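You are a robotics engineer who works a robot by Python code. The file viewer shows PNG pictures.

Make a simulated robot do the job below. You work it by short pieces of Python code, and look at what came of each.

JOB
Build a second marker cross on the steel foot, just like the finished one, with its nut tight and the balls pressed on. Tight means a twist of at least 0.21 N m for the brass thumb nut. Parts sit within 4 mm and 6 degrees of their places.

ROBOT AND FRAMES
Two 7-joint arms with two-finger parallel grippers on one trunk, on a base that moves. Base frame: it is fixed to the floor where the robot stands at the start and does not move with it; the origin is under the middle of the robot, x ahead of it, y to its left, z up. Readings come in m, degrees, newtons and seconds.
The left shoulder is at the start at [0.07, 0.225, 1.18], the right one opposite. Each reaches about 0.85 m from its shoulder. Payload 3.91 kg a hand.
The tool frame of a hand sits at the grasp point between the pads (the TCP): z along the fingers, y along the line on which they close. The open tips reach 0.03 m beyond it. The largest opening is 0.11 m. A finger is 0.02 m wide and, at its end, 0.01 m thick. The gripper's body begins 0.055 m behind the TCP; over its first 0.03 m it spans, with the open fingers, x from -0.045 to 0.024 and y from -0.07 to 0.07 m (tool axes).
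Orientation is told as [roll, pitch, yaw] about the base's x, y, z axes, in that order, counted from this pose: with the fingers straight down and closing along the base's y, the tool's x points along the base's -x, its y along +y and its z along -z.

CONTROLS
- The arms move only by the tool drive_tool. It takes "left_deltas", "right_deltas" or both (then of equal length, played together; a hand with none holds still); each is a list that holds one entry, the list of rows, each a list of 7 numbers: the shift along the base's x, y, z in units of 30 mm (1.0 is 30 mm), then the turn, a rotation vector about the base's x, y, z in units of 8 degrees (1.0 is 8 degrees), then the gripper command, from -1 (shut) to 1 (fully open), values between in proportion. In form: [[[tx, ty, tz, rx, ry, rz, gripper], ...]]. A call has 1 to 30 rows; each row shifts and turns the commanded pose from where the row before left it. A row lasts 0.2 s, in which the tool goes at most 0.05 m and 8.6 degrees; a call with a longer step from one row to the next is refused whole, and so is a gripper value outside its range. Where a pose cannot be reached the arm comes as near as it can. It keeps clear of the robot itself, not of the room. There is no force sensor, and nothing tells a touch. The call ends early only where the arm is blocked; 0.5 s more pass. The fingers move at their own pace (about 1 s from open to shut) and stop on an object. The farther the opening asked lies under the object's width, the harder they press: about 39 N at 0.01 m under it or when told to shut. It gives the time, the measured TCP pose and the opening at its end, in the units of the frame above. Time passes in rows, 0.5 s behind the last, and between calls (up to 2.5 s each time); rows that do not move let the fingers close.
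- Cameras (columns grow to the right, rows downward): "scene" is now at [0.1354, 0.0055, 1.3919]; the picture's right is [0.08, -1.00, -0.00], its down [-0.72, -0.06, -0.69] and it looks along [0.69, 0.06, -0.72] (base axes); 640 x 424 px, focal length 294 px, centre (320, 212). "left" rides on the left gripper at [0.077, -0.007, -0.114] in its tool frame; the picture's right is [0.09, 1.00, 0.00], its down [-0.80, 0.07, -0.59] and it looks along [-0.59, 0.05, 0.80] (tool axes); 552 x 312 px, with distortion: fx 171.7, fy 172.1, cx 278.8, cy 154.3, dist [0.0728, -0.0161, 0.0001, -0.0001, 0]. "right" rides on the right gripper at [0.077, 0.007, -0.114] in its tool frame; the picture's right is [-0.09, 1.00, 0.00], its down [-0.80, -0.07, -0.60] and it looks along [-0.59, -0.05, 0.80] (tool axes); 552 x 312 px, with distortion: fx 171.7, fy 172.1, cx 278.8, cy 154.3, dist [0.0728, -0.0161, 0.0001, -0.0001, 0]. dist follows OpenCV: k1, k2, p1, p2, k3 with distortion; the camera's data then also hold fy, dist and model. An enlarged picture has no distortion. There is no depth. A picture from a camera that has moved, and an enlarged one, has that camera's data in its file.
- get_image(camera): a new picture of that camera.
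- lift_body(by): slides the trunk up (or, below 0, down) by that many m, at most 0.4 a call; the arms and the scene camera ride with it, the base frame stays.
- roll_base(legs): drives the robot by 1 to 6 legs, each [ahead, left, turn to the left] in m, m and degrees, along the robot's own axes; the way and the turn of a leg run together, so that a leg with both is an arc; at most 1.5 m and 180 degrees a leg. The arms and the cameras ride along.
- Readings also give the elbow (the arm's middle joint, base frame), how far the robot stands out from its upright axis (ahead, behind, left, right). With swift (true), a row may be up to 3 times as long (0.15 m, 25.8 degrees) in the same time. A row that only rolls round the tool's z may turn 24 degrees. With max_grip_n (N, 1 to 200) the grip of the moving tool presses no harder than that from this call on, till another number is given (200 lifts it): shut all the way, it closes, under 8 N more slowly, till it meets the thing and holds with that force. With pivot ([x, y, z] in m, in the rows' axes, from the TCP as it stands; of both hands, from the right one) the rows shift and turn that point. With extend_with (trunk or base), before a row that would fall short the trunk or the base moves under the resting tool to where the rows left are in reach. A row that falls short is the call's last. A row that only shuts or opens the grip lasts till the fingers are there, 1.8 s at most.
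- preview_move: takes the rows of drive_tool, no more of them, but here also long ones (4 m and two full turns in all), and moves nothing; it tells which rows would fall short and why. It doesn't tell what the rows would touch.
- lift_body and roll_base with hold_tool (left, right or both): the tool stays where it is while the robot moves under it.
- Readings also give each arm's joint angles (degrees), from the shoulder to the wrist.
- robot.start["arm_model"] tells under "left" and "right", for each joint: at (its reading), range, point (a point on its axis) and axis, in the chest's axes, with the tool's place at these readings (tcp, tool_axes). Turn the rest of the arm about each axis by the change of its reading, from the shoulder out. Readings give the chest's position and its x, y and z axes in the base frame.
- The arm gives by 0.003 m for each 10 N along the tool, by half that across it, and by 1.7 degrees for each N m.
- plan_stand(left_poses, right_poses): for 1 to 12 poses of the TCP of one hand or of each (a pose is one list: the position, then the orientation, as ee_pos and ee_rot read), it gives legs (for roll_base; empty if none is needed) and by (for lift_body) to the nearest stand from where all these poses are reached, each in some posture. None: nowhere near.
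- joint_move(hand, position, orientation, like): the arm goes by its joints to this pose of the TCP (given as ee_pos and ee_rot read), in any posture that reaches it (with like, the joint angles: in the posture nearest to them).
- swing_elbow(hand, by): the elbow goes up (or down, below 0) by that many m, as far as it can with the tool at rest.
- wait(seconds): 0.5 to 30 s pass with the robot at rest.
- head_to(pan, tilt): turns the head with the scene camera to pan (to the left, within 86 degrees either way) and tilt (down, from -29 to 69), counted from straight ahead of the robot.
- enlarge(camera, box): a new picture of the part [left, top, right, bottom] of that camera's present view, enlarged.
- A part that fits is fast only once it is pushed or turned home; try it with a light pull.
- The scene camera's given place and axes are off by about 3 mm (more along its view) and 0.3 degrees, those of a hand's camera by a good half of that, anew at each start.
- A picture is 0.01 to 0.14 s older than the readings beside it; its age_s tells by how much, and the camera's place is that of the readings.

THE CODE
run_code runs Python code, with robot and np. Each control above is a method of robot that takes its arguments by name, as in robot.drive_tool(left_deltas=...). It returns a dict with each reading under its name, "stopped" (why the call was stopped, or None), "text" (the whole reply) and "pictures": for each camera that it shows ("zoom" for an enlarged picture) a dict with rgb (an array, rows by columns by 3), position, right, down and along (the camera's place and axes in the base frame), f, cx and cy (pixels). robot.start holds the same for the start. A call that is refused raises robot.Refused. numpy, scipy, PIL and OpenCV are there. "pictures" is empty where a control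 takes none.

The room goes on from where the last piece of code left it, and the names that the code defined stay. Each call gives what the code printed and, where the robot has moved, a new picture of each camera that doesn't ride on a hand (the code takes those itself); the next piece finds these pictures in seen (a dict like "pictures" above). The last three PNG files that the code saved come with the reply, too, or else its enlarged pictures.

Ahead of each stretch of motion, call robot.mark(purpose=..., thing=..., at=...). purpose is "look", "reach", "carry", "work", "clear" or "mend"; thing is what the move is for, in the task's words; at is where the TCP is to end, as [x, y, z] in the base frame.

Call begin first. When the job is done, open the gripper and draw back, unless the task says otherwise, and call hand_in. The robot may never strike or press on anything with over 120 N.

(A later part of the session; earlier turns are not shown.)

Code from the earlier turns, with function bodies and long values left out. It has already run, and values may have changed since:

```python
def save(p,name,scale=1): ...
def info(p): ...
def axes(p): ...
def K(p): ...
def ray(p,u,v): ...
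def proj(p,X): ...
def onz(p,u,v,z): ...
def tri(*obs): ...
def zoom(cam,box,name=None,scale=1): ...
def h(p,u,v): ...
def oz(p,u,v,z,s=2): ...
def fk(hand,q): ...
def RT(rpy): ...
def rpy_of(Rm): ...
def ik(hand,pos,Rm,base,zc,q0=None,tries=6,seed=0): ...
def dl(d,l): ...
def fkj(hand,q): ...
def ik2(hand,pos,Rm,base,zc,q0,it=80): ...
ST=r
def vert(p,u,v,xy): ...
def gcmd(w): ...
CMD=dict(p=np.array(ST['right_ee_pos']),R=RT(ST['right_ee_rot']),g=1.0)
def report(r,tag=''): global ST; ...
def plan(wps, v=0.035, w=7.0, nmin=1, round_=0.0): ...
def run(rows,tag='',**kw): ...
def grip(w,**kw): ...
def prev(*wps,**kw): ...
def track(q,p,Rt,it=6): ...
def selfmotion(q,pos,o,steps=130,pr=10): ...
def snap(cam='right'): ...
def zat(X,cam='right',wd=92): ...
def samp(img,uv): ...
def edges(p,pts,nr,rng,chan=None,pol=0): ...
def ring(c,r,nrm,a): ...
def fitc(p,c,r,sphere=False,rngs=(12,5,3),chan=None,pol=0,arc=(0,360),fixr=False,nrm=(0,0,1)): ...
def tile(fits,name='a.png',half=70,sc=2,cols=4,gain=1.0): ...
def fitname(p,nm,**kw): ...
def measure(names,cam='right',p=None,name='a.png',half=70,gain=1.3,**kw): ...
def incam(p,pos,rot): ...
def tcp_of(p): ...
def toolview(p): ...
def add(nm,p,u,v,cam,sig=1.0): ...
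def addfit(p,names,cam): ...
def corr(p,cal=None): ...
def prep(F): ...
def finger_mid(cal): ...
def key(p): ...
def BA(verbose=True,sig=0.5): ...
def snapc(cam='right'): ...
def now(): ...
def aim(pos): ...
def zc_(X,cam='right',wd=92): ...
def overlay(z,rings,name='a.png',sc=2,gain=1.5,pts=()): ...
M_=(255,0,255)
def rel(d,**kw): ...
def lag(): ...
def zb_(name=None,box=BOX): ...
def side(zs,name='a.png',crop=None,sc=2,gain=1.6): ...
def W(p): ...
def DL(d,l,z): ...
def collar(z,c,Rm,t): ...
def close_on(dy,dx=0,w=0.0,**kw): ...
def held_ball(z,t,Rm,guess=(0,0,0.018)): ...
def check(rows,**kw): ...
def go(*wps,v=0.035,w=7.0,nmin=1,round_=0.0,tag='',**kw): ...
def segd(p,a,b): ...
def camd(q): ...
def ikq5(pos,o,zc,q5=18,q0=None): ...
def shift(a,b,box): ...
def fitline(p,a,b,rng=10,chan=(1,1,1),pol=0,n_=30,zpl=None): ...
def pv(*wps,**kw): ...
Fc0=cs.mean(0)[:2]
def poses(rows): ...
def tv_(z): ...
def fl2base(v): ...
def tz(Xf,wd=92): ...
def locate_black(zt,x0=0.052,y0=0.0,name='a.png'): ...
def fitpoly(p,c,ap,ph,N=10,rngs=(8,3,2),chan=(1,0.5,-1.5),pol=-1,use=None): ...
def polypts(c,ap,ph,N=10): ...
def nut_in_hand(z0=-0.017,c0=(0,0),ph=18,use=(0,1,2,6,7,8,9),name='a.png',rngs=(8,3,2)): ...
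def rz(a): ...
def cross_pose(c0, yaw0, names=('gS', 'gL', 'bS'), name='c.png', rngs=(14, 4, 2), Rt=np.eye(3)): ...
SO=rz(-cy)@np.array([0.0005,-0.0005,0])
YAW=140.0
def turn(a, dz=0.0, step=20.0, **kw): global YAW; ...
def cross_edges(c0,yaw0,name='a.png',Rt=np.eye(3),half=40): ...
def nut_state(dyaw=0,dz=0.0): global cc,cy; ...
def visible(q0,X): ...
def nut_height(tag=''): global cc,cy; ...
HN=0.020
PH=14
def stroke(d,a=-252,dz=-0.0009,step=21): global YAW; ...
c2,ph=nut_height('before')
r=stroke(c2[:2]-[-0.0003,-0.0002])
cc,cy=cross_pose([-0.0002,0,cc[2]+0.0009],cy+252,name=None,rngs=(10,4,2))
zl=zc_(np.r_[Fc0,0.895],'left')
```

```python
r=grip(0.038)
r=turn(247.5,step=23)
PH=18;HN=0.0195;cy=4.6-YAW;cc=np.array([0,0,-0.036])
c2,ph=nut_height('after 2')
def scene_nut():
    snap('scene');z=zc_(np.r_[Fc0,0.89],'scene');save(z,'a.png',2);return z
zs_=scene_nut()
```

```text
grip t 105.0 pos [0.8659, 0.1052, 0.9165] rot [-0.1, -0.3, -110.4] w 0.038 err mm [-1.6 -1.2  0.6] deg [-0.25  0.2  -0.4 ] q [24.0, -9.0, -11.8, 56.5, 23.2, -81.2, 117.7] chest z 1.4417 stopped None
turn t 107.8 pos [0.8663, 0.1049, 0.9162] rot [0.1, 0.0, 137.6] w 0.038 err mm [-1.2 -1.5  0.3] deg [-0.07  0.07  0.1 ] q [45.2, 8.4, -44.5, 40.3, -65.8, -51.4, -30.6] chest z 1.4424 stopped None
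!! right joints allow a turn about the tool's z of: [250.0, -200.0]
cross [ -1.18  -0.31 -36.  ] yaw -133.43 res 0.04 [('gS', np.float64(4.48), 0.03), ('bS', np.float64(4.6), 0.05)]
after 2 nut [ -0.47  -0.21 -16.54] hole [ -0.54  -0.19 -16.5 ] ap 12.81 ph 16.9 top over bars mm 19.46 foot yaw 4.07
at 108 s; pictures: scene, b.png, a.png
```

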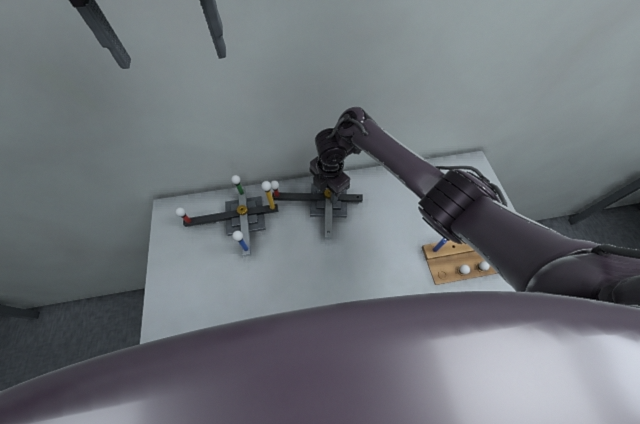

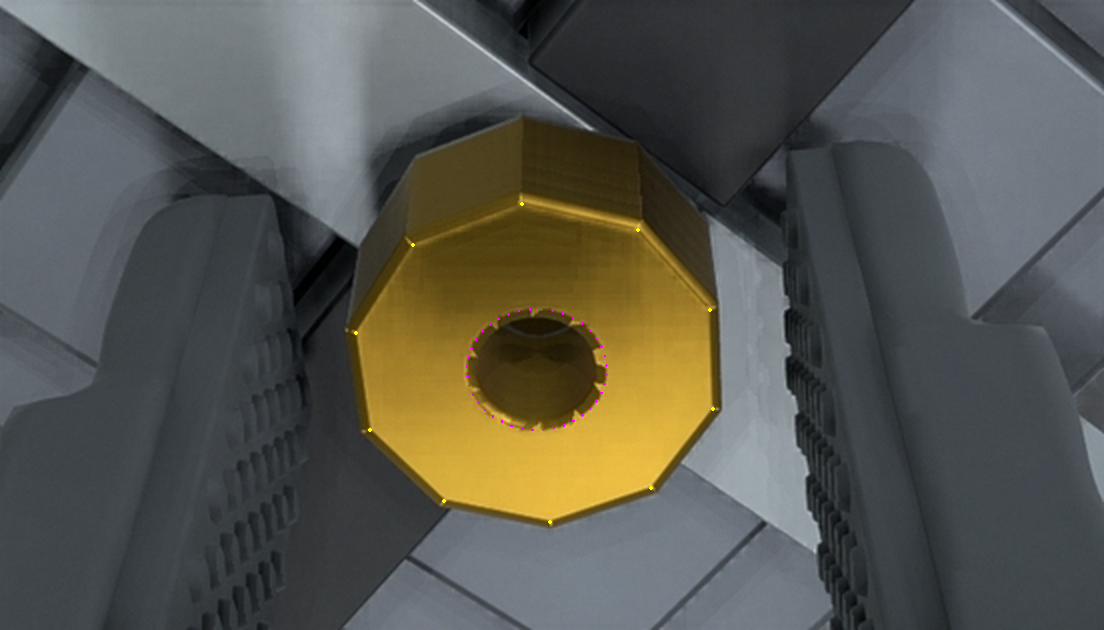

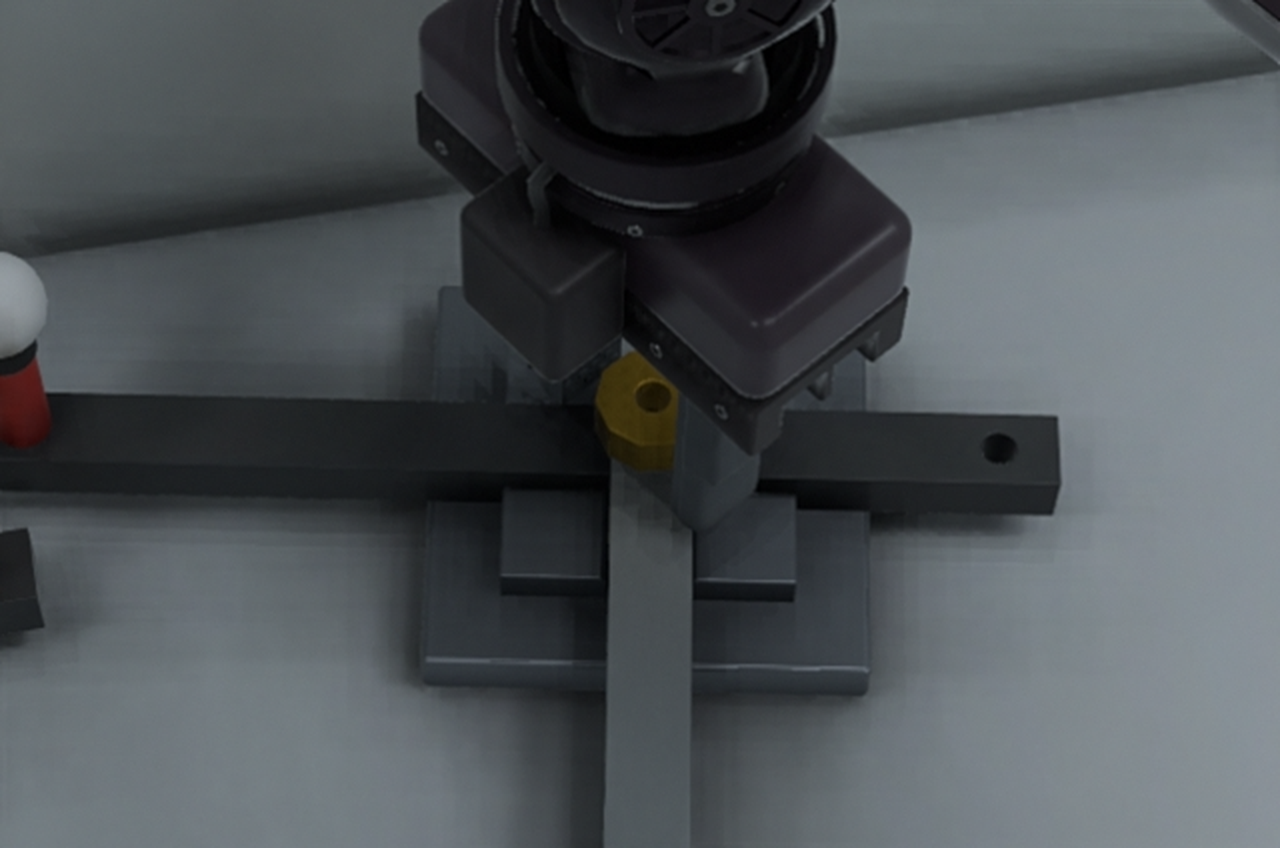

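```python
def stroke(d,a=-252,dz=-0.0009,step=21,**kw):
    global YAW
    N=int(np.ceil(abs(a)/step));d=fl2base([d[0],d[1],0])
    rows=([[*(d/0.03),0,0,0,CMD['g']]] if np.linalg.norm(d)>0.0006 else [])+[[0,0,0,0,0,0,-1]]+([[0,0,dz/0.03,0,0,0,-1]] if dz else [])+[[0,0,0,0,0,a/N/8,-1] for _ in range(N)]
    tx=check(rows)
    if not tx.startswith('every row is in reach'): raise RuntimeError(tx)
    r=run(rows,'stroke',**kw);YAW+=a
    for ln in r['text'].split('\n'):
        if 'out of reach' in ln or 'blocked' in ln: print('!!',ln)
    return r
r=stroke([0,0],a=-245,max_grip_n=8)
cc,cy=cross_pose([-0.0006,0,cc[2]+0.0009],4.2-YAW,name=None,rngs=(10,4,2));print('foot yaw',YAW+cy)
c,ph,q=nut_in_hand(z0=-0.0165,ph=17,name='a.png',rngs=(10,4,2))
```

```text
stroke t 112.5 pos [0.8678, 0.1025, 0.9155] rot [-0.1, -0.1, -108.0] w 0.0257 err mm [ 0.3 -3.9  0.5] deg [-0.06  0.13 -0.5 ] q [24.0, -9.4, -11.1, 56.3, 24.9, -80.6, 113.2] chest z 1.4424 stopped None
cross [  0.27   0.05 -35.42] yaw 112.47 res 0.06 [('gS', np.float64(4.67), 0.03), ('gL', np.float64(4.49), 0.05)]
foot yaw 4.972944277151214
nut [ 0.0007 -0.0002 -0.0165] ap 12.81 ph 22.6 mad 0.07 scaled [ 0.0038 -0.0005 -0.0217] hole [ 0.0004 -0.0002 -0.0165] 5.07
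at 112 s; pictures: scene, a.png
```

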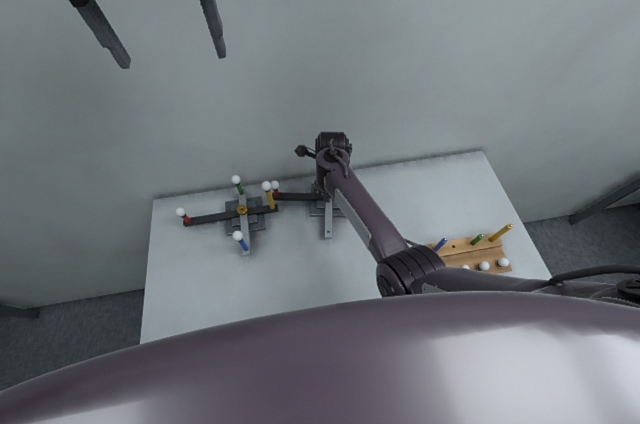

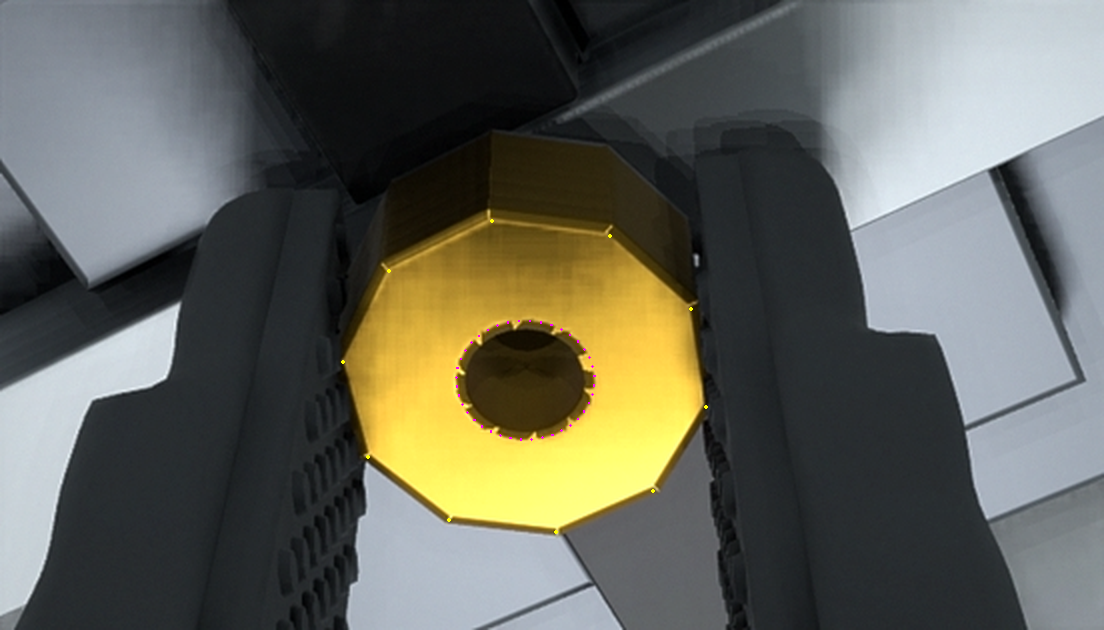

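```python
def windback(ph_now,tag):
    global cy,cc,HN
    Wb=min(((ph_now-17+36*k) for k in range(4,10)),key=lambda w_:abs(YAW+w_-140))
    grip(0.038);turn(Wb,step=23);cy=FY-YAW;cc=np.array([0,0,cc[2]])
    return nut_height(tag)
FY=4.2;HN=0.0187
c2,ph=windback(ph,'after 3')
r=stroke(c2[:2]-[-0.0003,-0.0002],a=-108-YAW,max_grip_n=8)
cc,cy=cross_pose([-0.0003,0,cc[2]+0.0009],FY+0.5-YAW,name=None,rngs=(10,4,2));print('foot yaw',YAW+cy)
c,ph,q=nut_in_hand(z0=-0.0165,ph=21,name='a.png',rngs=(10,4,2));print('H',(-0.0165-cc[2]+(c[0]-cc[0])/0.595)*1000)
```

```text
grip t 113.4 pos [0.8655, 0.1053, 0.9152] rot [-0.1, -0.1, -107.6] w 0.0377 err mm [-2.  -1.1  0.2] deg [-0.07  0.13 -0.1 ] q [24.2, -9.6, -11.2, 55.9, 24.9, -80.5, 113.0] chest z 1.4444 stopped None
turn t 116.3 pos [0.8666, 0.1038, 0.9147] rot [0.1, -0.1, 150.0] w 0.0377 err mm [-0.9 -2.6 -0.3] deg [-0.04  0.14 -0.13] q [47.0, 8.6, -48.6, 39.1, -66.4, -47.9, -40.7] chest z 1.443 stopped None
!! right joints allow a turn about the tool's z of: [260.0, -190.0]
cross [ -0.95   0.88 -33.96] yaw -145.48 res 0.11 [('gS', np.float64(4.48), 0.03), ('bS', np.float64(4.78), 0.02)]
after 3 nut [ -0.35   0.59 -15.73] hole [ -0.57   0.26 -15.26] ap 12.93 ph 16.7 top over bars mm 18.24 foot yaw 4.66
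stroke t 121.0 pos [0.868, 0.1031, 0.9146] rot [0.0, 0.0, -108.1] w 0.0257 err mm [ 0.9 -2.6  0.5] deg [ 0.   0.  -0.1] q [24.0, -9.4, -11.2, 56.3, 24.6, -80.5, 113.8] chest z 1.4426 stopped None
cross [  1.19   0.12 -34.79] yaw 112.24 res 0.13 [('gS', np.float64(4.62), 0.04), ('gL', np.float64(4.45), 0.04)]
foot yaw 4.244258580443969
nut [ 0.0014 -0.0002 -0.0165] ap 12.79 ph 5.8 mad 0.07 scaled [ 0.0047 -0.0005 -0.0219] hole [ 0.0011 -0.0001 -0.0165] 5.04
H 18.619112967237683
at 121 s; pictures: scene, b.png, a.png
```

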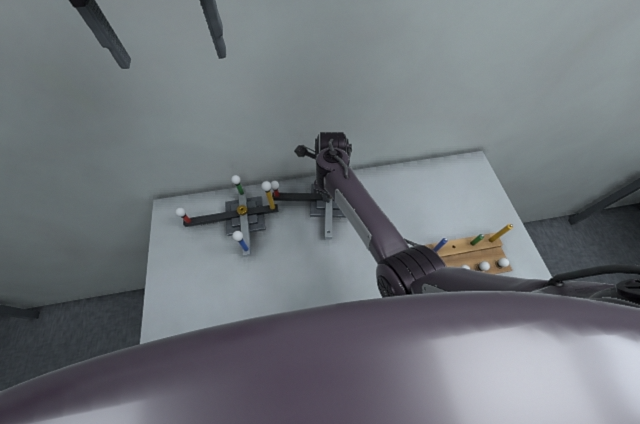

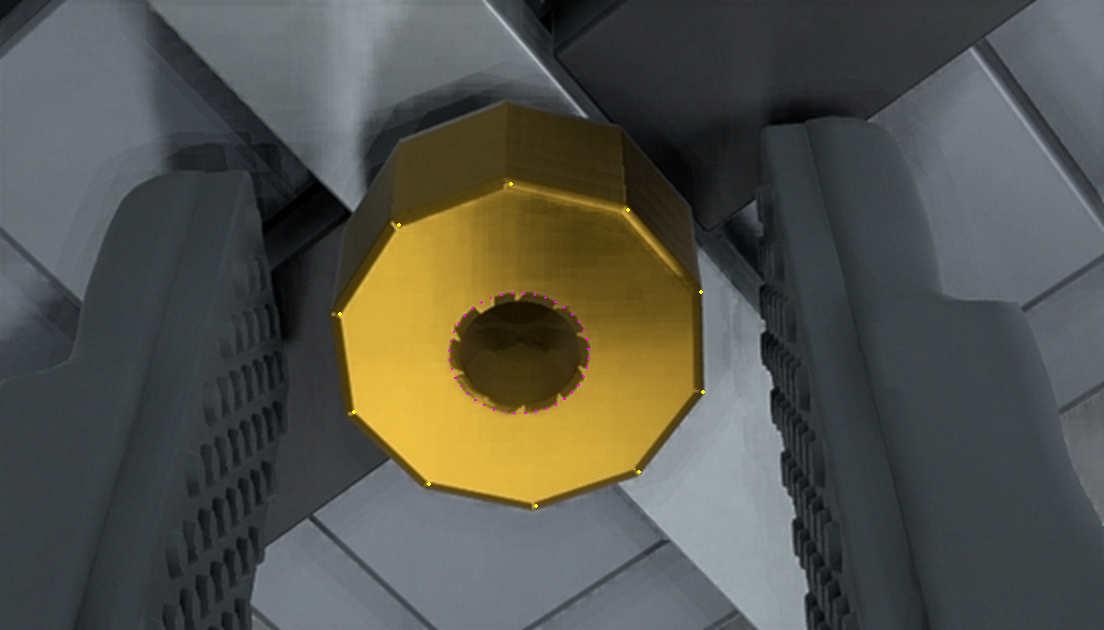

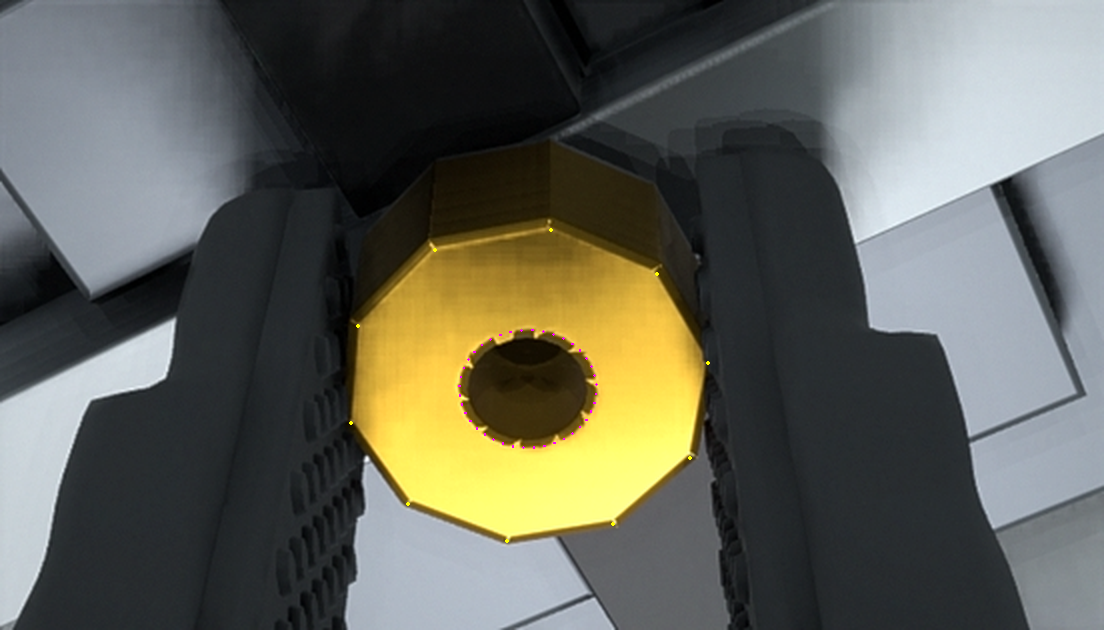

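```python
def windback(ph_now,tag,to=148):
    global cy,cc,HN,PH
    Wb=to-YAW;PH=(ph_now-Wb)%36
    grip(0.038);turn(Wb,step=23);cy=FY-YAW;cc=np.array([0,0,cc[2]])
    return nut_height(tag)
FY=4.5;HN=0.0177
c2,ph=windback(ph,'after 4');ph0=ph
r=stroke(c2[:2]-[-0.0003,-0.0002],a=-108-YAW,dz=-0.0006,max_grip_n=10)
cc,cy=cross_pose([0.0003,0,cc[2]+0.0006],FY-YAW,name=None,rngs=(10,4,2));print('foot yaw',YAW+cy)
c,ph,q=nut_in_hand(z0=-0.0165,ph=ph0+8,name='a.png',rngs=(10,4,2));print('H',(-0.0165-cc[2]+(c[0]-cc[0])/0.595)*1000,'slip',(ph-ph0)%36)
```

```text
grip t 121.9 pos [0.8646, 0.1045, 0.9145] rot [-0.1, -0.1, -108.3] w 0.0378 err mm [-2.5 -1.2  0.4] deg [-0.06  0.13 -0.3 ] q [23.9, -9.4, -11.3, 56.2, 24.7, -80.5, 113.8] chest z 1.4425 stopped None
turn t 125.3 pos [0.8651, 0.1048, 0.9144] rot [0.2, 0.0, 147.8] w 0.0378 err mm [-2.  -0.9  0.3] deg [-0.17  0.11 -0.2 ] q [47.0, 8.8, -49.3, 39.5, -66.5, -47.6, -37.9] chest z 1.4437 stopped None
!! right joints allow a turn about the tool's z of: [260.0, -190.0]
cross [ -1.66  -0.6  -33.2 ] yaw -143.8 res 0.12 [('gS', np.float64(4.49), 0.03), ('bS', np.float64(4.55), 0.06)]
after 4 nut [ -1.04  -0.28 -16.46] hole [ -1.57  -0.56 -15.5 ] ap 12.93 ph 1.2 top over bars mm 16.73 foot yaw 4.2
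stroke t 129.6 pos [0.8671, 0.1047, 0.9131] rot [-0.2, -0.3, -108.4] w 0.0268 err mm [-0.7 -0.7 -0.4] deg [-0.22  0.28 -0.4 ] q [24.0, -9.1, -11.2, 56.1, 23.1, -80.7, 115.4] chest z 1.443 stopped None
cross [  1.19   0.21 -34.04] yaw 112.52 res 0.11 [('gS', np.float64(4.65), 0.03), ('gL', np.float64(4.44), 0.02)]
foot yaw 4.521479160086528
nut [ 0.0012 -0.     -0.0165] ap 12.96 ph -4.8 mad 0.05 scaled [ 0.0034 -0.0002 -0.0201] hole [ 0.0011 -0.0002 -0.0165] 5.05
H 17.626829787609513 slip 30.033074643819145
at 130 s; pictures: scene, b.png, a.png
```

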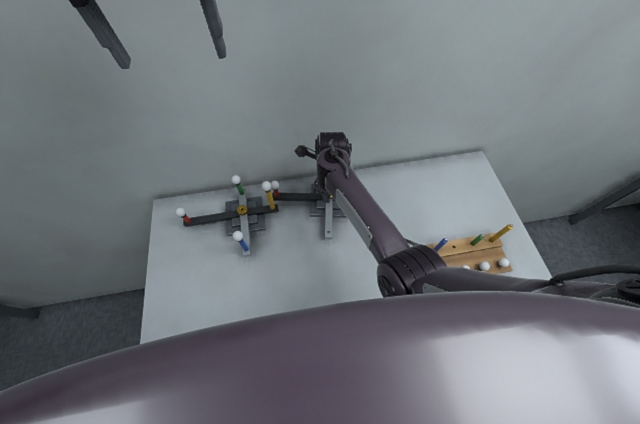

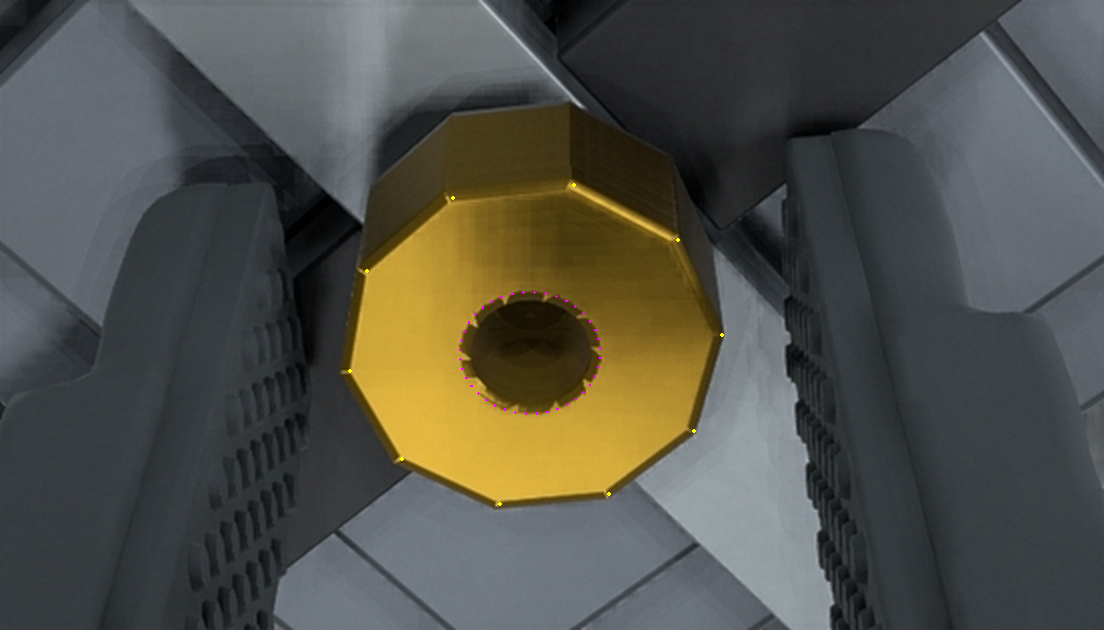

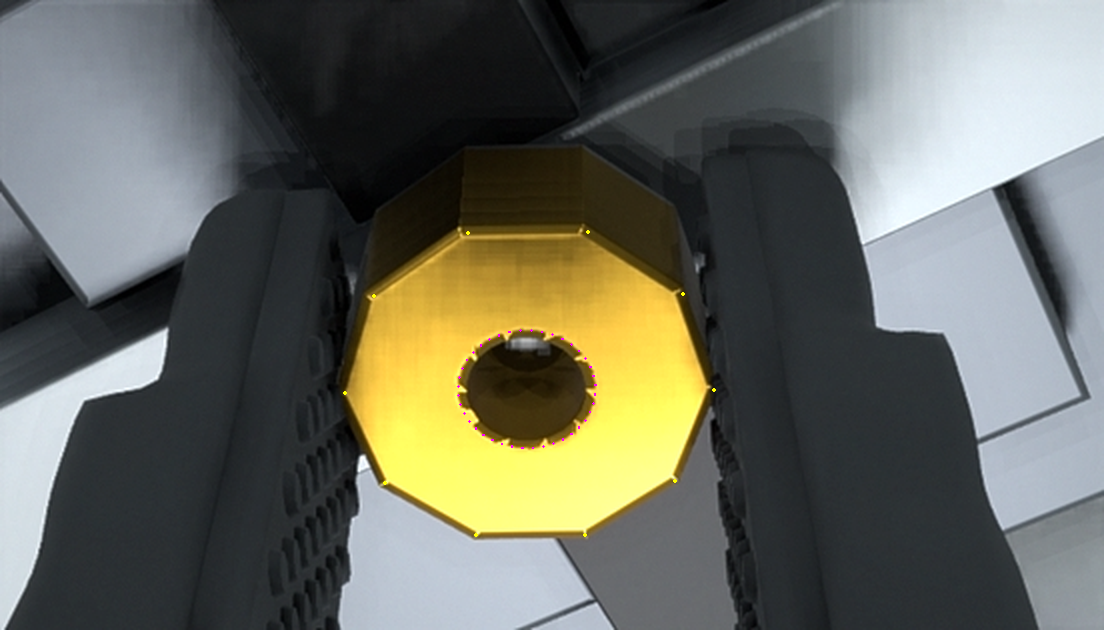

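```python
HN=0.0168
c2,ph=windback(ph,'after 5');ph_prev=ph
def look_nut(dyaw):
    global cc,cy,ph,ph_prev
    cc,cy=cross_edges([c2[0]*0,0,cc[2]],cy+dyaw,name='c.png')
    c,ph,q=nut_in_hand(z0=cc[2]+0.0165,c0=cc[:2],ph=ph_prev+3,name='a.png',rngs=(10,4,2))
    sl=(ph-ph_prev+9)%36-9;ph_prev=ph
    fy=(ST['right_ee_rot'][2]+cy+180)%360-180
    print('   slip',round(sl,1),'foot yaw (read)',round(fy,2),'(cmd)',round(YAW+cy,2));return sl,fy
r=stroke(c2[:2]-[0.0003,-0.0002],a=-66,dz=-0.0004,step=17,max_grip_n=7)
sl,fy=look_nut(66)
while sl<12 and fy>3 and YAW>-80:
    r=turn(-24,step=12);sl,fy=look_nut(24)
```

```text
grip t 130.9 pos [0.867, 0.1044, 0.9132] rot [-0.1, -0.2, -107.9] w 0.038 err mm [-0.8 -1.  -0.3] deg [-0.16  0.16  0.1 ] q [24.3, -9.2, -11.2, 55.7, 23.0, -80.6, 115.0] chest z 1.4421 stopped None
turn t 134.4 pos [0.8659, 0.1044, 0.9131] rot [0.1, 0.3, 147.5] w 0.038 err mm [-1.9 -1.  -0.4] deg [-0.24 -0.2  -0.5 ] q [46.7, 8.7, -48.5, 39.6, -66.2, -48.3, -38.3] chest z 1.4427 stopped None
!! right joints allow a turn about the tool's z of: [260.0, -190.0]
cross [ -1.13   0.29 -32.64] yaw -142.94 res 0.1 [('gS', np.float64(4.48), 0.02), ('bS', np.float64(4.78), 0.02)]
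after 5 nut [ -0.5   -0.01 -16.29] hole [ -0.65  -0.35 -15.84] ap 12.98 ph 28.1 top over bars mm 16.35 foot yaw 5.06
stroke t 137.3 pos [0.8665, 0.1039, 0.9123] rot [0.0, 0.1, 81.5] w 0.0276 err mm [-1.9 -0.9 -0.8] deg [-0.1   0.01 -0.5 ] q [38.8, 6.0, -30.1, 43.4, -59.7, -63.7, 12.5] chest z 1.4428 stopped None
cross [ -0.41  -0.01 -32.54] yaw -77.21 n 193 mad px 0.28
nut [ 0.0005 -0.0002 -0.016 ] ap 13.38 ph 28.2 mad 0.04 scaled [ 0.0001 -0.0002 -0.0154] hole [ 0.0006 -0.0003 -0.016 ] 4.38
   slip 0.1 foot yaw (read) 4.29 (cmd) 4.79
turn t 138.1 pos [0.8665, 0.1038, 0.9122] rot [0.0, 0.0, 57.5] w 0.0276 err mm [-1.9 -1.  -0.9] deg [-0.  -0.  -0.5] q [35.1, 4.4, -23.4, 46.5, -54.6, -69.6, 28.5] chest z 1.4423 stopped None
!! right joints allow a turn about the tool's z of: [170.0, -280.0]
cross [ -0.35  -0.07 -32.52] yaw -53.02 n 196 mad px 0.27
nut [ 0.0005 -0.0002 -0.016 ] ap 13.38 ph 28.2 mad 0.04 scaled [ 0.0001 -0.0002 -0.0154] hole [ 0.0006 -0.0003 -0.016 ] 4.38
   slip 0.0 foot yaw (read) 4.48 (cmd) 4.98
turn t 138.9 pos [0.8665, 0.1037, 0.9121] rot [-0.2, -0.1, 33.6] w 0.0276 err mm [-1.9 -1.1 -1. ] deg [-0.11 -0.19 -0.4 ] q [31.2, 2.5, -18.1, 50.3, -46.8, -74.5, 42.5] chest z 1.4424 stopped None
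!! right joints allow a turn about the tool's z of: [150.0, -310.0]
cross [ -0.37  -0.19 -32.45] yaw -29.0 n 194 mad px 0.32
nut [ 0.0005 -0.0002 -0.0159] ap 13.36 ph 28.4 mad 0.03 scaled [ 0.0002 -0.0002 -0.0155] hole [ 0.0006 -0.0002 -0.0159] 4.37
   slip 0.2 foot yaw (read) 4.6 (cmd) 5.0
turn t 139.6 pos [0.8663, 0.1037, 0.9121] rot [0.0, -0.2, 9.7] w 0.0276 err mm [-2.1 -1.1 -1. ] deg [ 0.03 -0.2  -0.3 ] q [28.2, 0.5, -14.8, 53.4, -36.4, -77.9, 55.0] chest z 1.4416 stopped None
!! right joints allow a turn about the tool's z of: [120.0, -330.0]
cross [  0.52  -0.63 -33.27] yaw -5.38 n 172 mad px 0.24
nut [ 0.0011 -0.0003 -0.0168] ap 13.43 ph 29.2 mad 0.03 scaled [ 0.0005 -0.0002 -0.0156] hole [ 0.0013 -0.0003 -0.0168] 4.4
   slip 0.8 foot yaw (read) 4.32 (cmd) 4.62
turn t 140.3 pos [0.866, 0.1039, 0.912] rot [-0.2, -0.2, -14.1] w 0.0277 err mm [-2.4 -0.9 -1.1] deg [-0.24 -0.15 -0.1 ] q [25.7, -1.4, -13.2, 56.1, -24.8, -80.3, 67.1] chest z 1.4415 stopped None
!! right joints allow a turn about the tool's z of: [100.0, -360.0]
cross [  0.47  -0.63 -31.97] yaw 18.37 n 160 mad px 0.29
nut [ 0.0006 -0.0001 -0.0155] ap 13.3 ph 30.4 mad 0.01 scaled [ 0.0007 -0.0001 -0.0156] hole [ 0.0007 -0.0002 -0.0155] 4.35
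   slip 1.2 foot yaw (read) 4.27 (cmd) 4.37
turn t 141.4 pos [0.8657, 0.1045, 0.9133] rot [0.0, 0.2, -38.1] w 0.026 err mm [-2.7 -0.3  0.2] deg [ 0.12  0.16 -0.1 ] q [24.0, -3.5, -11.7, 57.7, -12.8, -81.6, 78.8] chest z 1.4419 stopped None
!! right joints allow a turn about the tool's z of: [80.0, -360.0]
cross [  0.96   0.24 -31.83] yaw 42.85 n 169 mad px 0.43
nut [ 0.0012 -0.0001 -0.0153] ap 13.24 ph 47.8 mad 0.03 scaled [ 0.0016 -0.0001 -0.0161] hole [ 0.0013 -0.0001 -0.0153] 4.35
   slip 17.4 foot yaw (read) 4.75 (cmd) 4.85
at 141 s; pictures: scene, b.png, c.png, a.png
```

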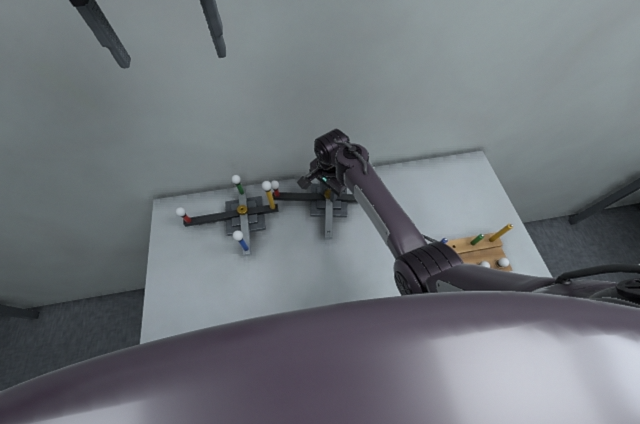

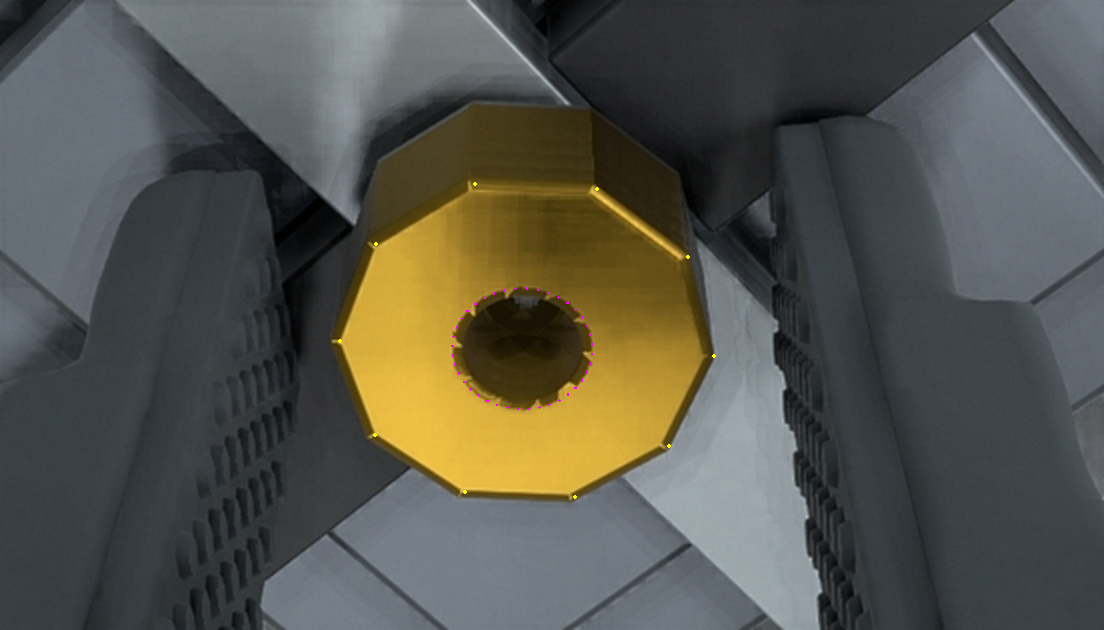

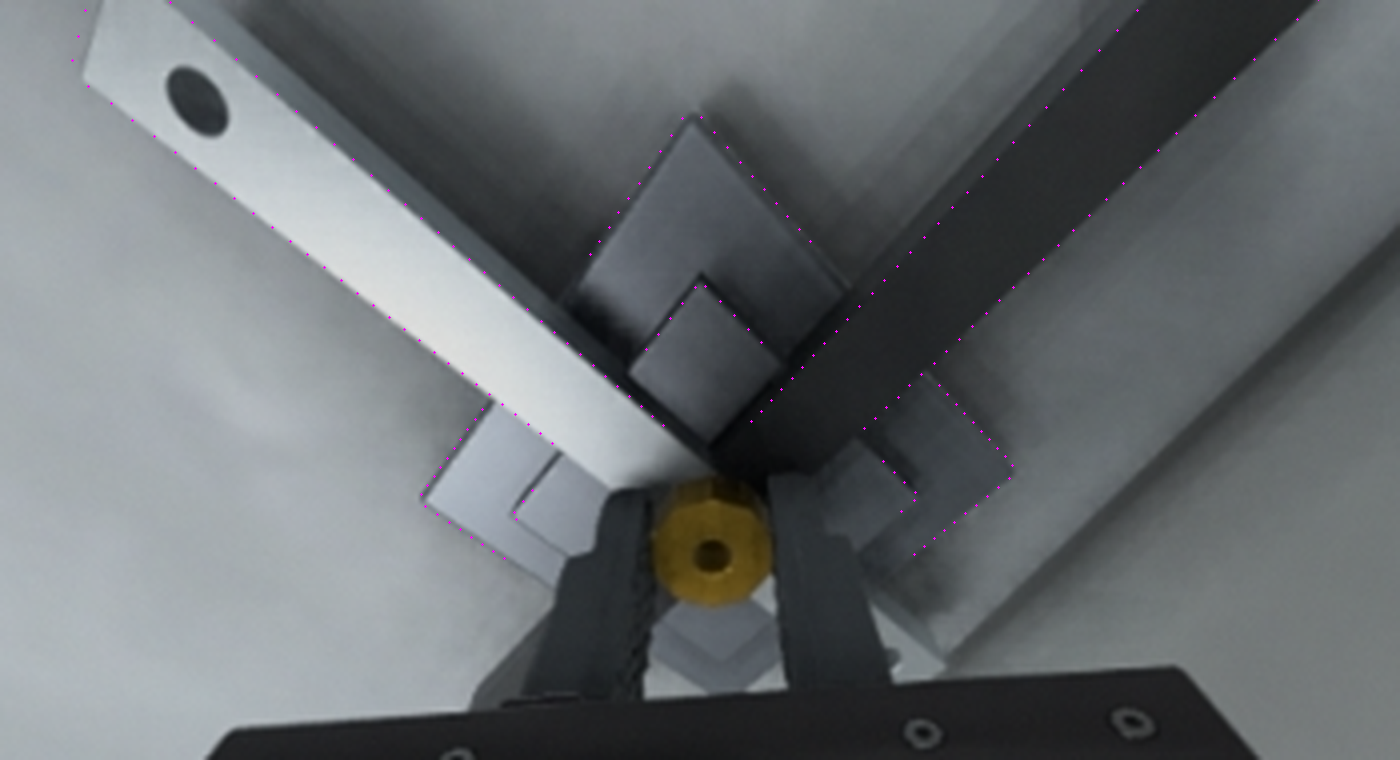

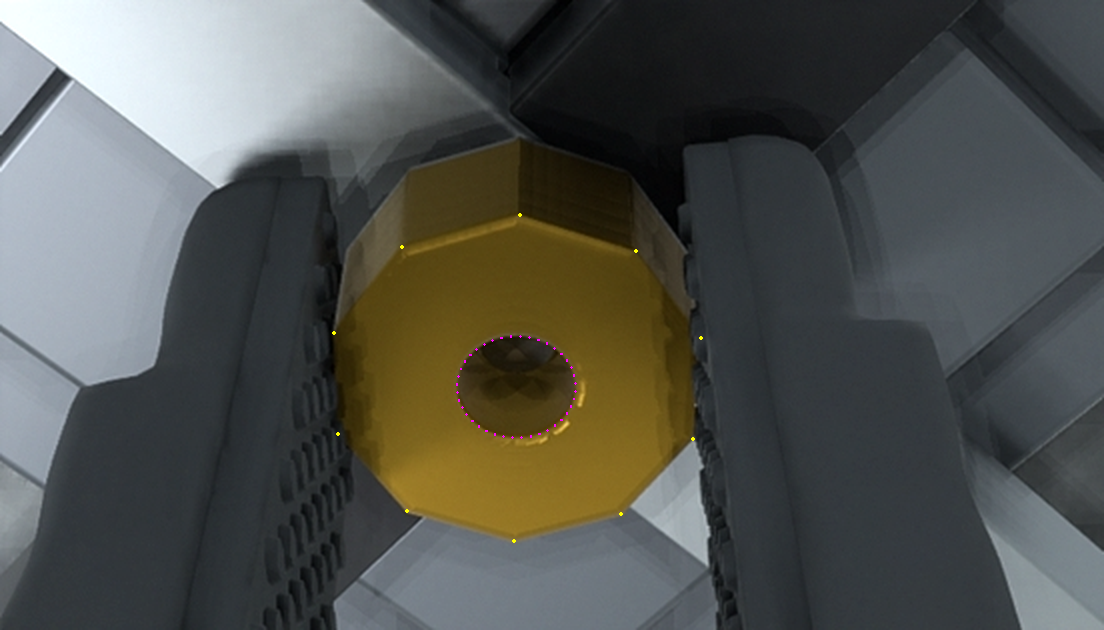

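```python
r=run([[0,0,0,0,0,0,-1]],max_grip_n=20);sl,fy=look_nut(0)
r=turn(-12,step=6);sl,fy=look_nut(12)
```

```text
t 141.7 pos [0.8658, 0.1045, 0.9133] rot [0.0, 0.4, -38.3] w 0.0255 err mm [-2.6 -0.3  0.2] deg [ 0.25  0.31 -0.3 ] q [24.1, -3.5, -11.6, 57.6, -12.7, -81.6, 78.8] chest z 1.4419 stopped None
cross [  0.94   0.25 -31.83] yaw 42.92 n 171 mad px 0.35
nut [ 0.0012 -0.0001 -0.0153] ap 13.25 ph 47.9 mad 0.04 scaled [ 0.0016 -0.0001 -0.016 ] hole [ 0.0012 -0.0001 -0.0153] 4.35
   slip 0.1 foot yaw (read) 4.62 (cmd) 4.92
turn t 142.6 pos [0.866, 0.1047, 0.9132] rot [0.0, 0.0, -49.6] w 0.0255 err mm [-2.4 -0.1  0.1] deg [-0.   0.   0.4] q [23.7, -4.3, -12.1, 58.0, -6.5, -81.7, 84.7] chest z 1.4426 stopped None
!! right joints allow a turn about the tool's z of: [60.0, -360.0]
cross [  0.9    0.13 -32.04] yaw 54.31 n 155 mad px 0.34
nut [ 0.0011 -0.0001 -0.0155] ap 13.26 ph 49.7 mad 0.01 scaled [ 0.0014 -0.0002 -0.016 ] hole [ 0.0012 -0.0002 -0.0155] 4.35
   slip 1.7 foot yaw (read) 4.71 (cmd) 4.31
at 143 s; pictures: scene, c.png, a.png
```

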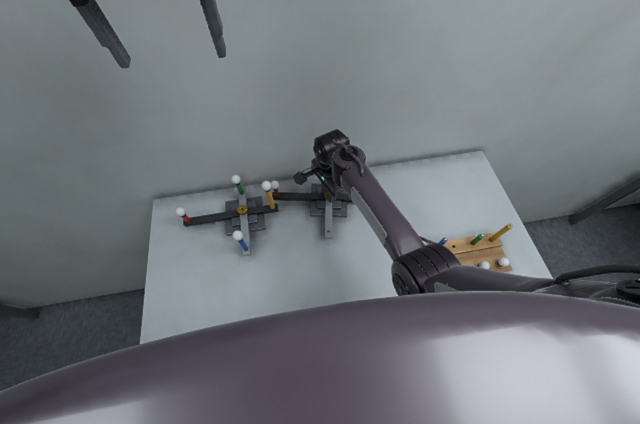

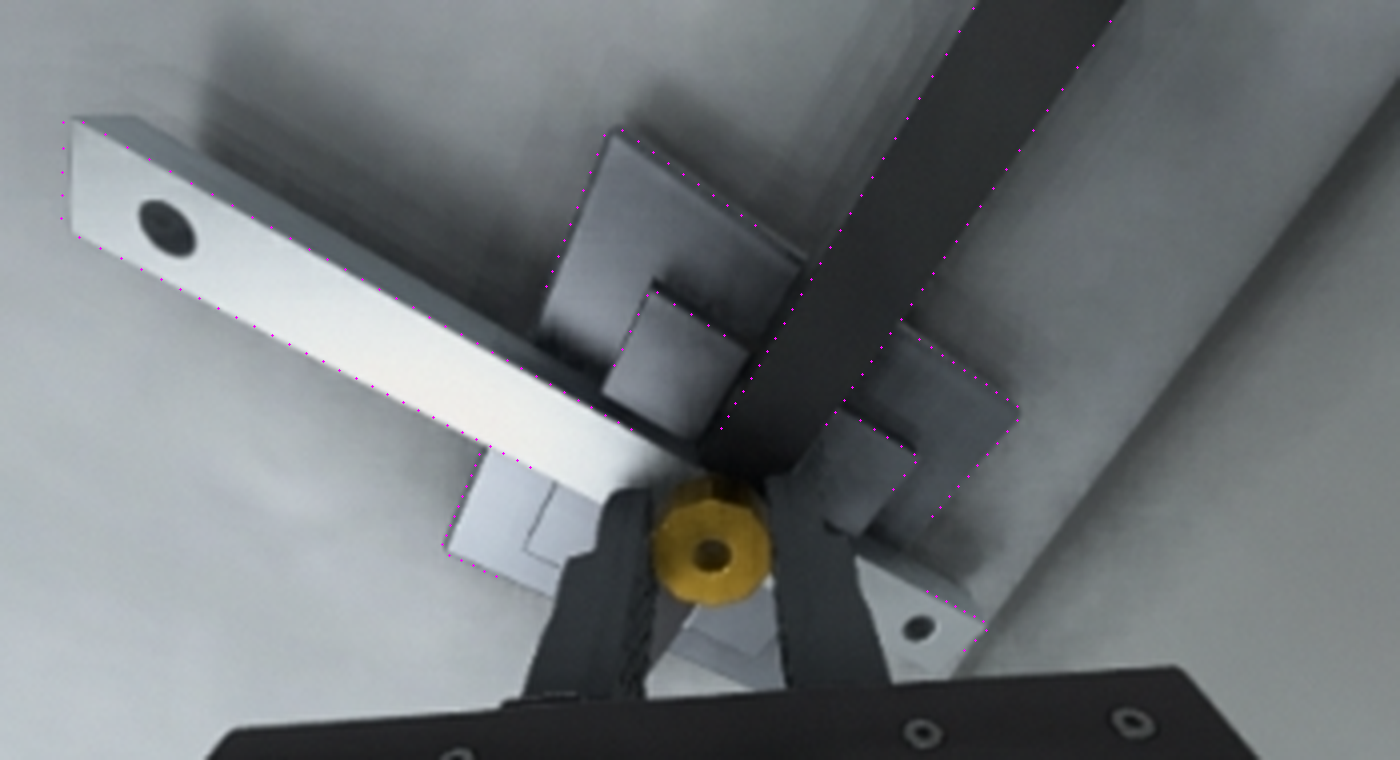

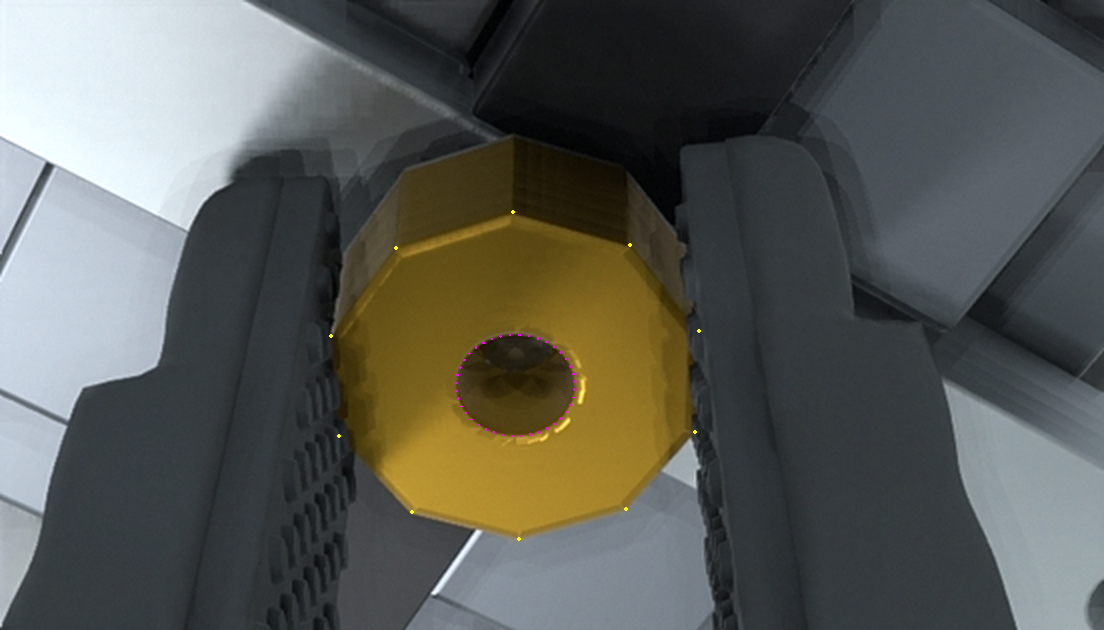

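```python
r=turn(-7,step=4);sl,fy=look_nut(7)
print(rpy_of(now()[1]))
```

```text
turn t 143.4 pos [0.8662, 0.1045, 0.9132] rot [0.1, 0.0, -56.5] w 0.0254 err mm [-2.2 -0.3  0.1] deg [ 0.05 -0.08  0.5 ] q [23.2, -4.8, -11.9, 58.5, -2.9, -81.8, 88.0] chest z 1.4418 stopped None
!! right joints allow a turn about the tool's z of: [60.0, -360.0]
cross [  0.87   0.05 -32.19] yaw 61.15 n 160 mad px 0.69
nut [ 0.0009 -0.0001 -0.0157] ap 13.28 ph 51.4 mad 0.01 scaled [ 0.0011 -0.0002 -0.0161] hole [ 0.001  -0.0002 -0.0157] 4.36
   slip 1.8 foot yaw (read) 4.65 (cmd) 4.15
[  0.0114   0.1161 -56.5052]
at 143 s; pictures: scene, c.png, a.png
```

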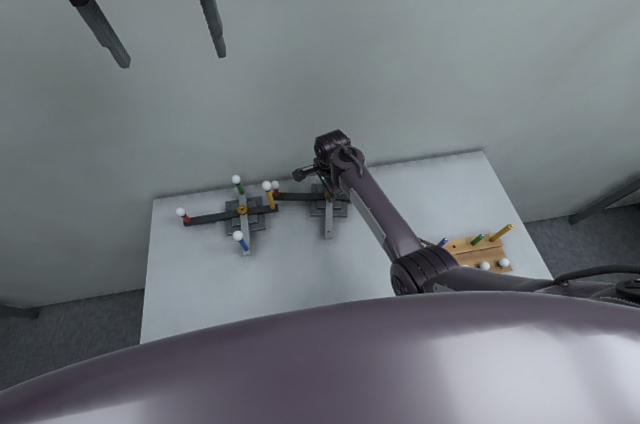

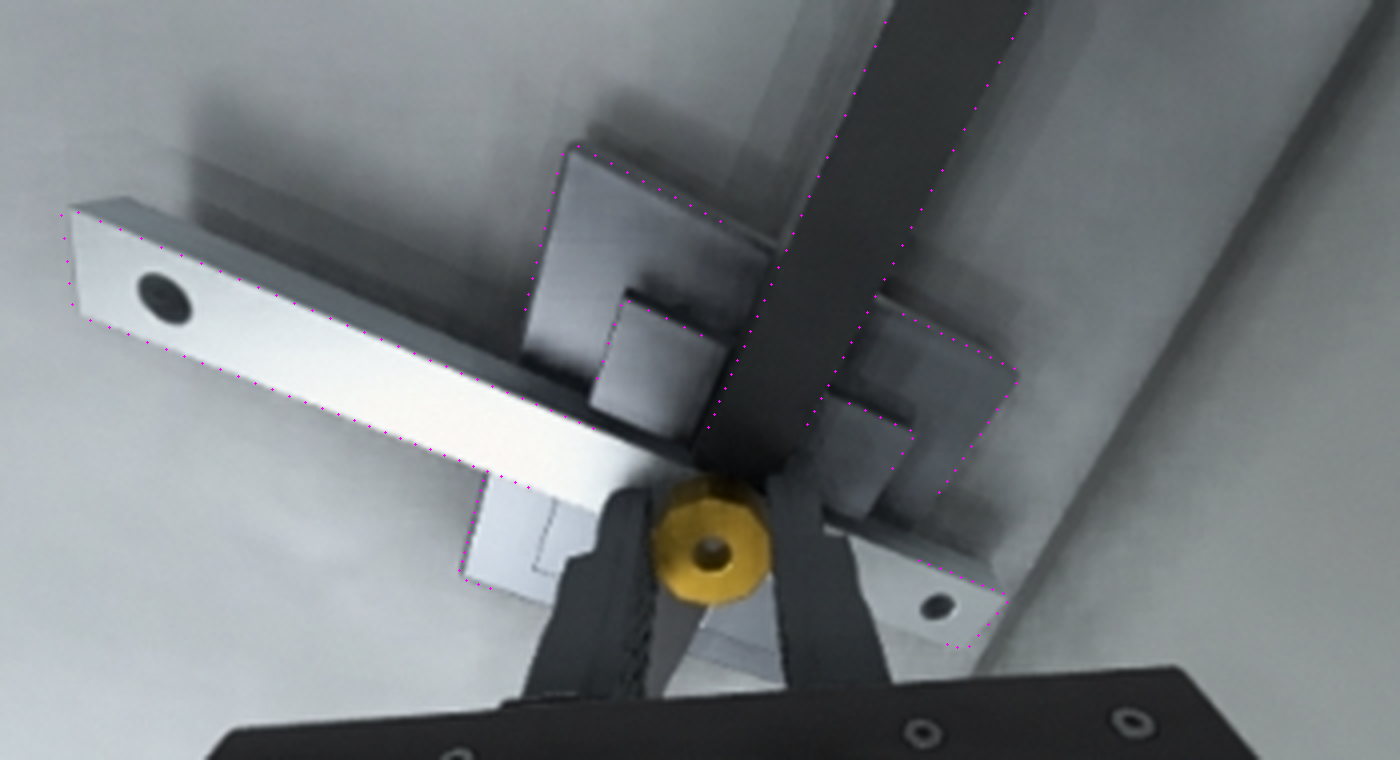

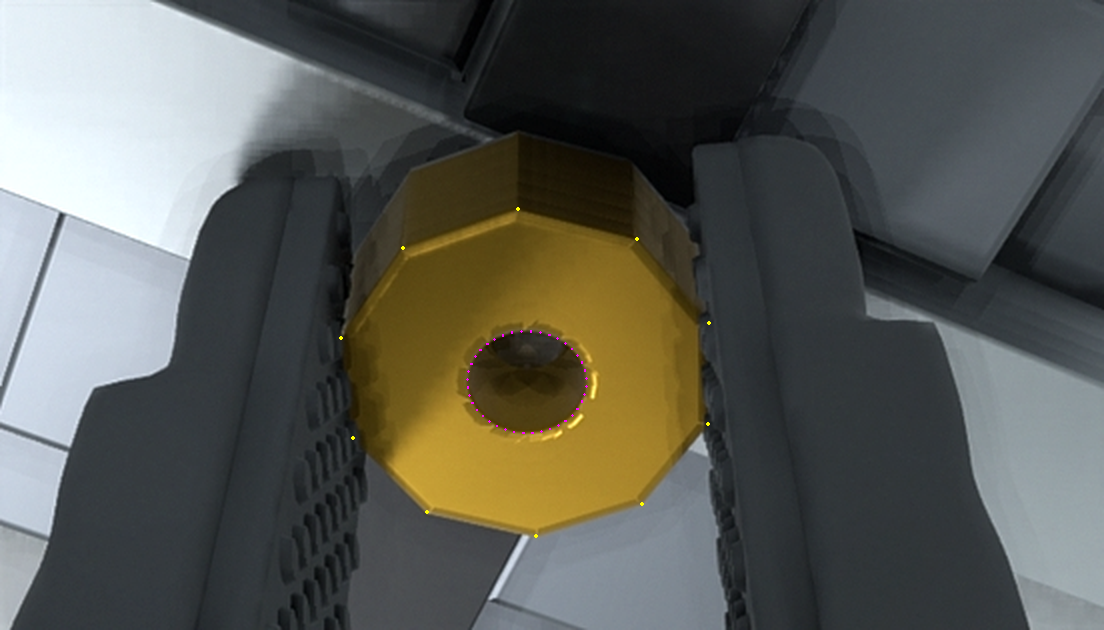

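```python
snap();B1=[115,40,235,108];ya=cross_pose(cc,cy,name=None,rngs=(8,3,2));yh0=rpy_of(now()[1])[2]
za_=zb_(box=B1)
robot.mark(purpose='clear',thing='brass thumb nut',at=[Fc0[0],Fc0[1],0.96])
r=grip(0.036,max_grip_n=200)
yb_=cross_pose(cc,cy,name=None,rngs=(8,3,2));yh1=rpy_of(now()[1])[2]
print('spring-back by picture',yb_[1]-ya[1],'by reading',yh0-yh1,'-> N m',(yb_[1]-ya[1])/1.7)
cc,cy=yb_
c,ph2,q=nut_in_hand(z0=cc[2]+0.0165,c0=cc[:2],ph=ph+1,name='a.png',rngs=(10,4,2));print('nut angle on the cross before/after',ph-ya[1],ph2-cy)
```

```text
cross [  1.63  -0.33 -33.26] yaw 60.92 res 0.08 [('gS', np.float64(4.44), 0.04), ('gL', np.float64(4.57), 0.06)]
grip t 144.4 pos [0.8653, 0.102, 0.9128] rot [-0.1, 0.1, -57.1] w 0.0355 err mm [-3.1 -2.8 -0.3] deg [ 0.03  0.14 -0.1 ] q [23.2, -4.8, -11.9, 58.4, -2.6, -81.8, 88.4] chest z 1.4419 stopped None
cross [  1.09   1.   -33.24] yaw 61.66 res 0.08 [('gS', np.float64(4.45), 0.04), ('gL', np.float64(4.59), 0.04)]
spring-back by picture 0.7308676749796561 by reading 0.6471779418010684 -> N m 0.4299221617527389
nut [ 0.001   0.0011 -0.0167] ap 13.37 ph 52.3 mad 0.04 scaled [ 0.0007  0.0011 -0.0162] hole [ 0.0011  0.0011 -0.0167] 4.41
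nut angle on the cross before/after -9.497687529889397 -9.375948985215196
at 144 s; pictures: scene, a.png
```

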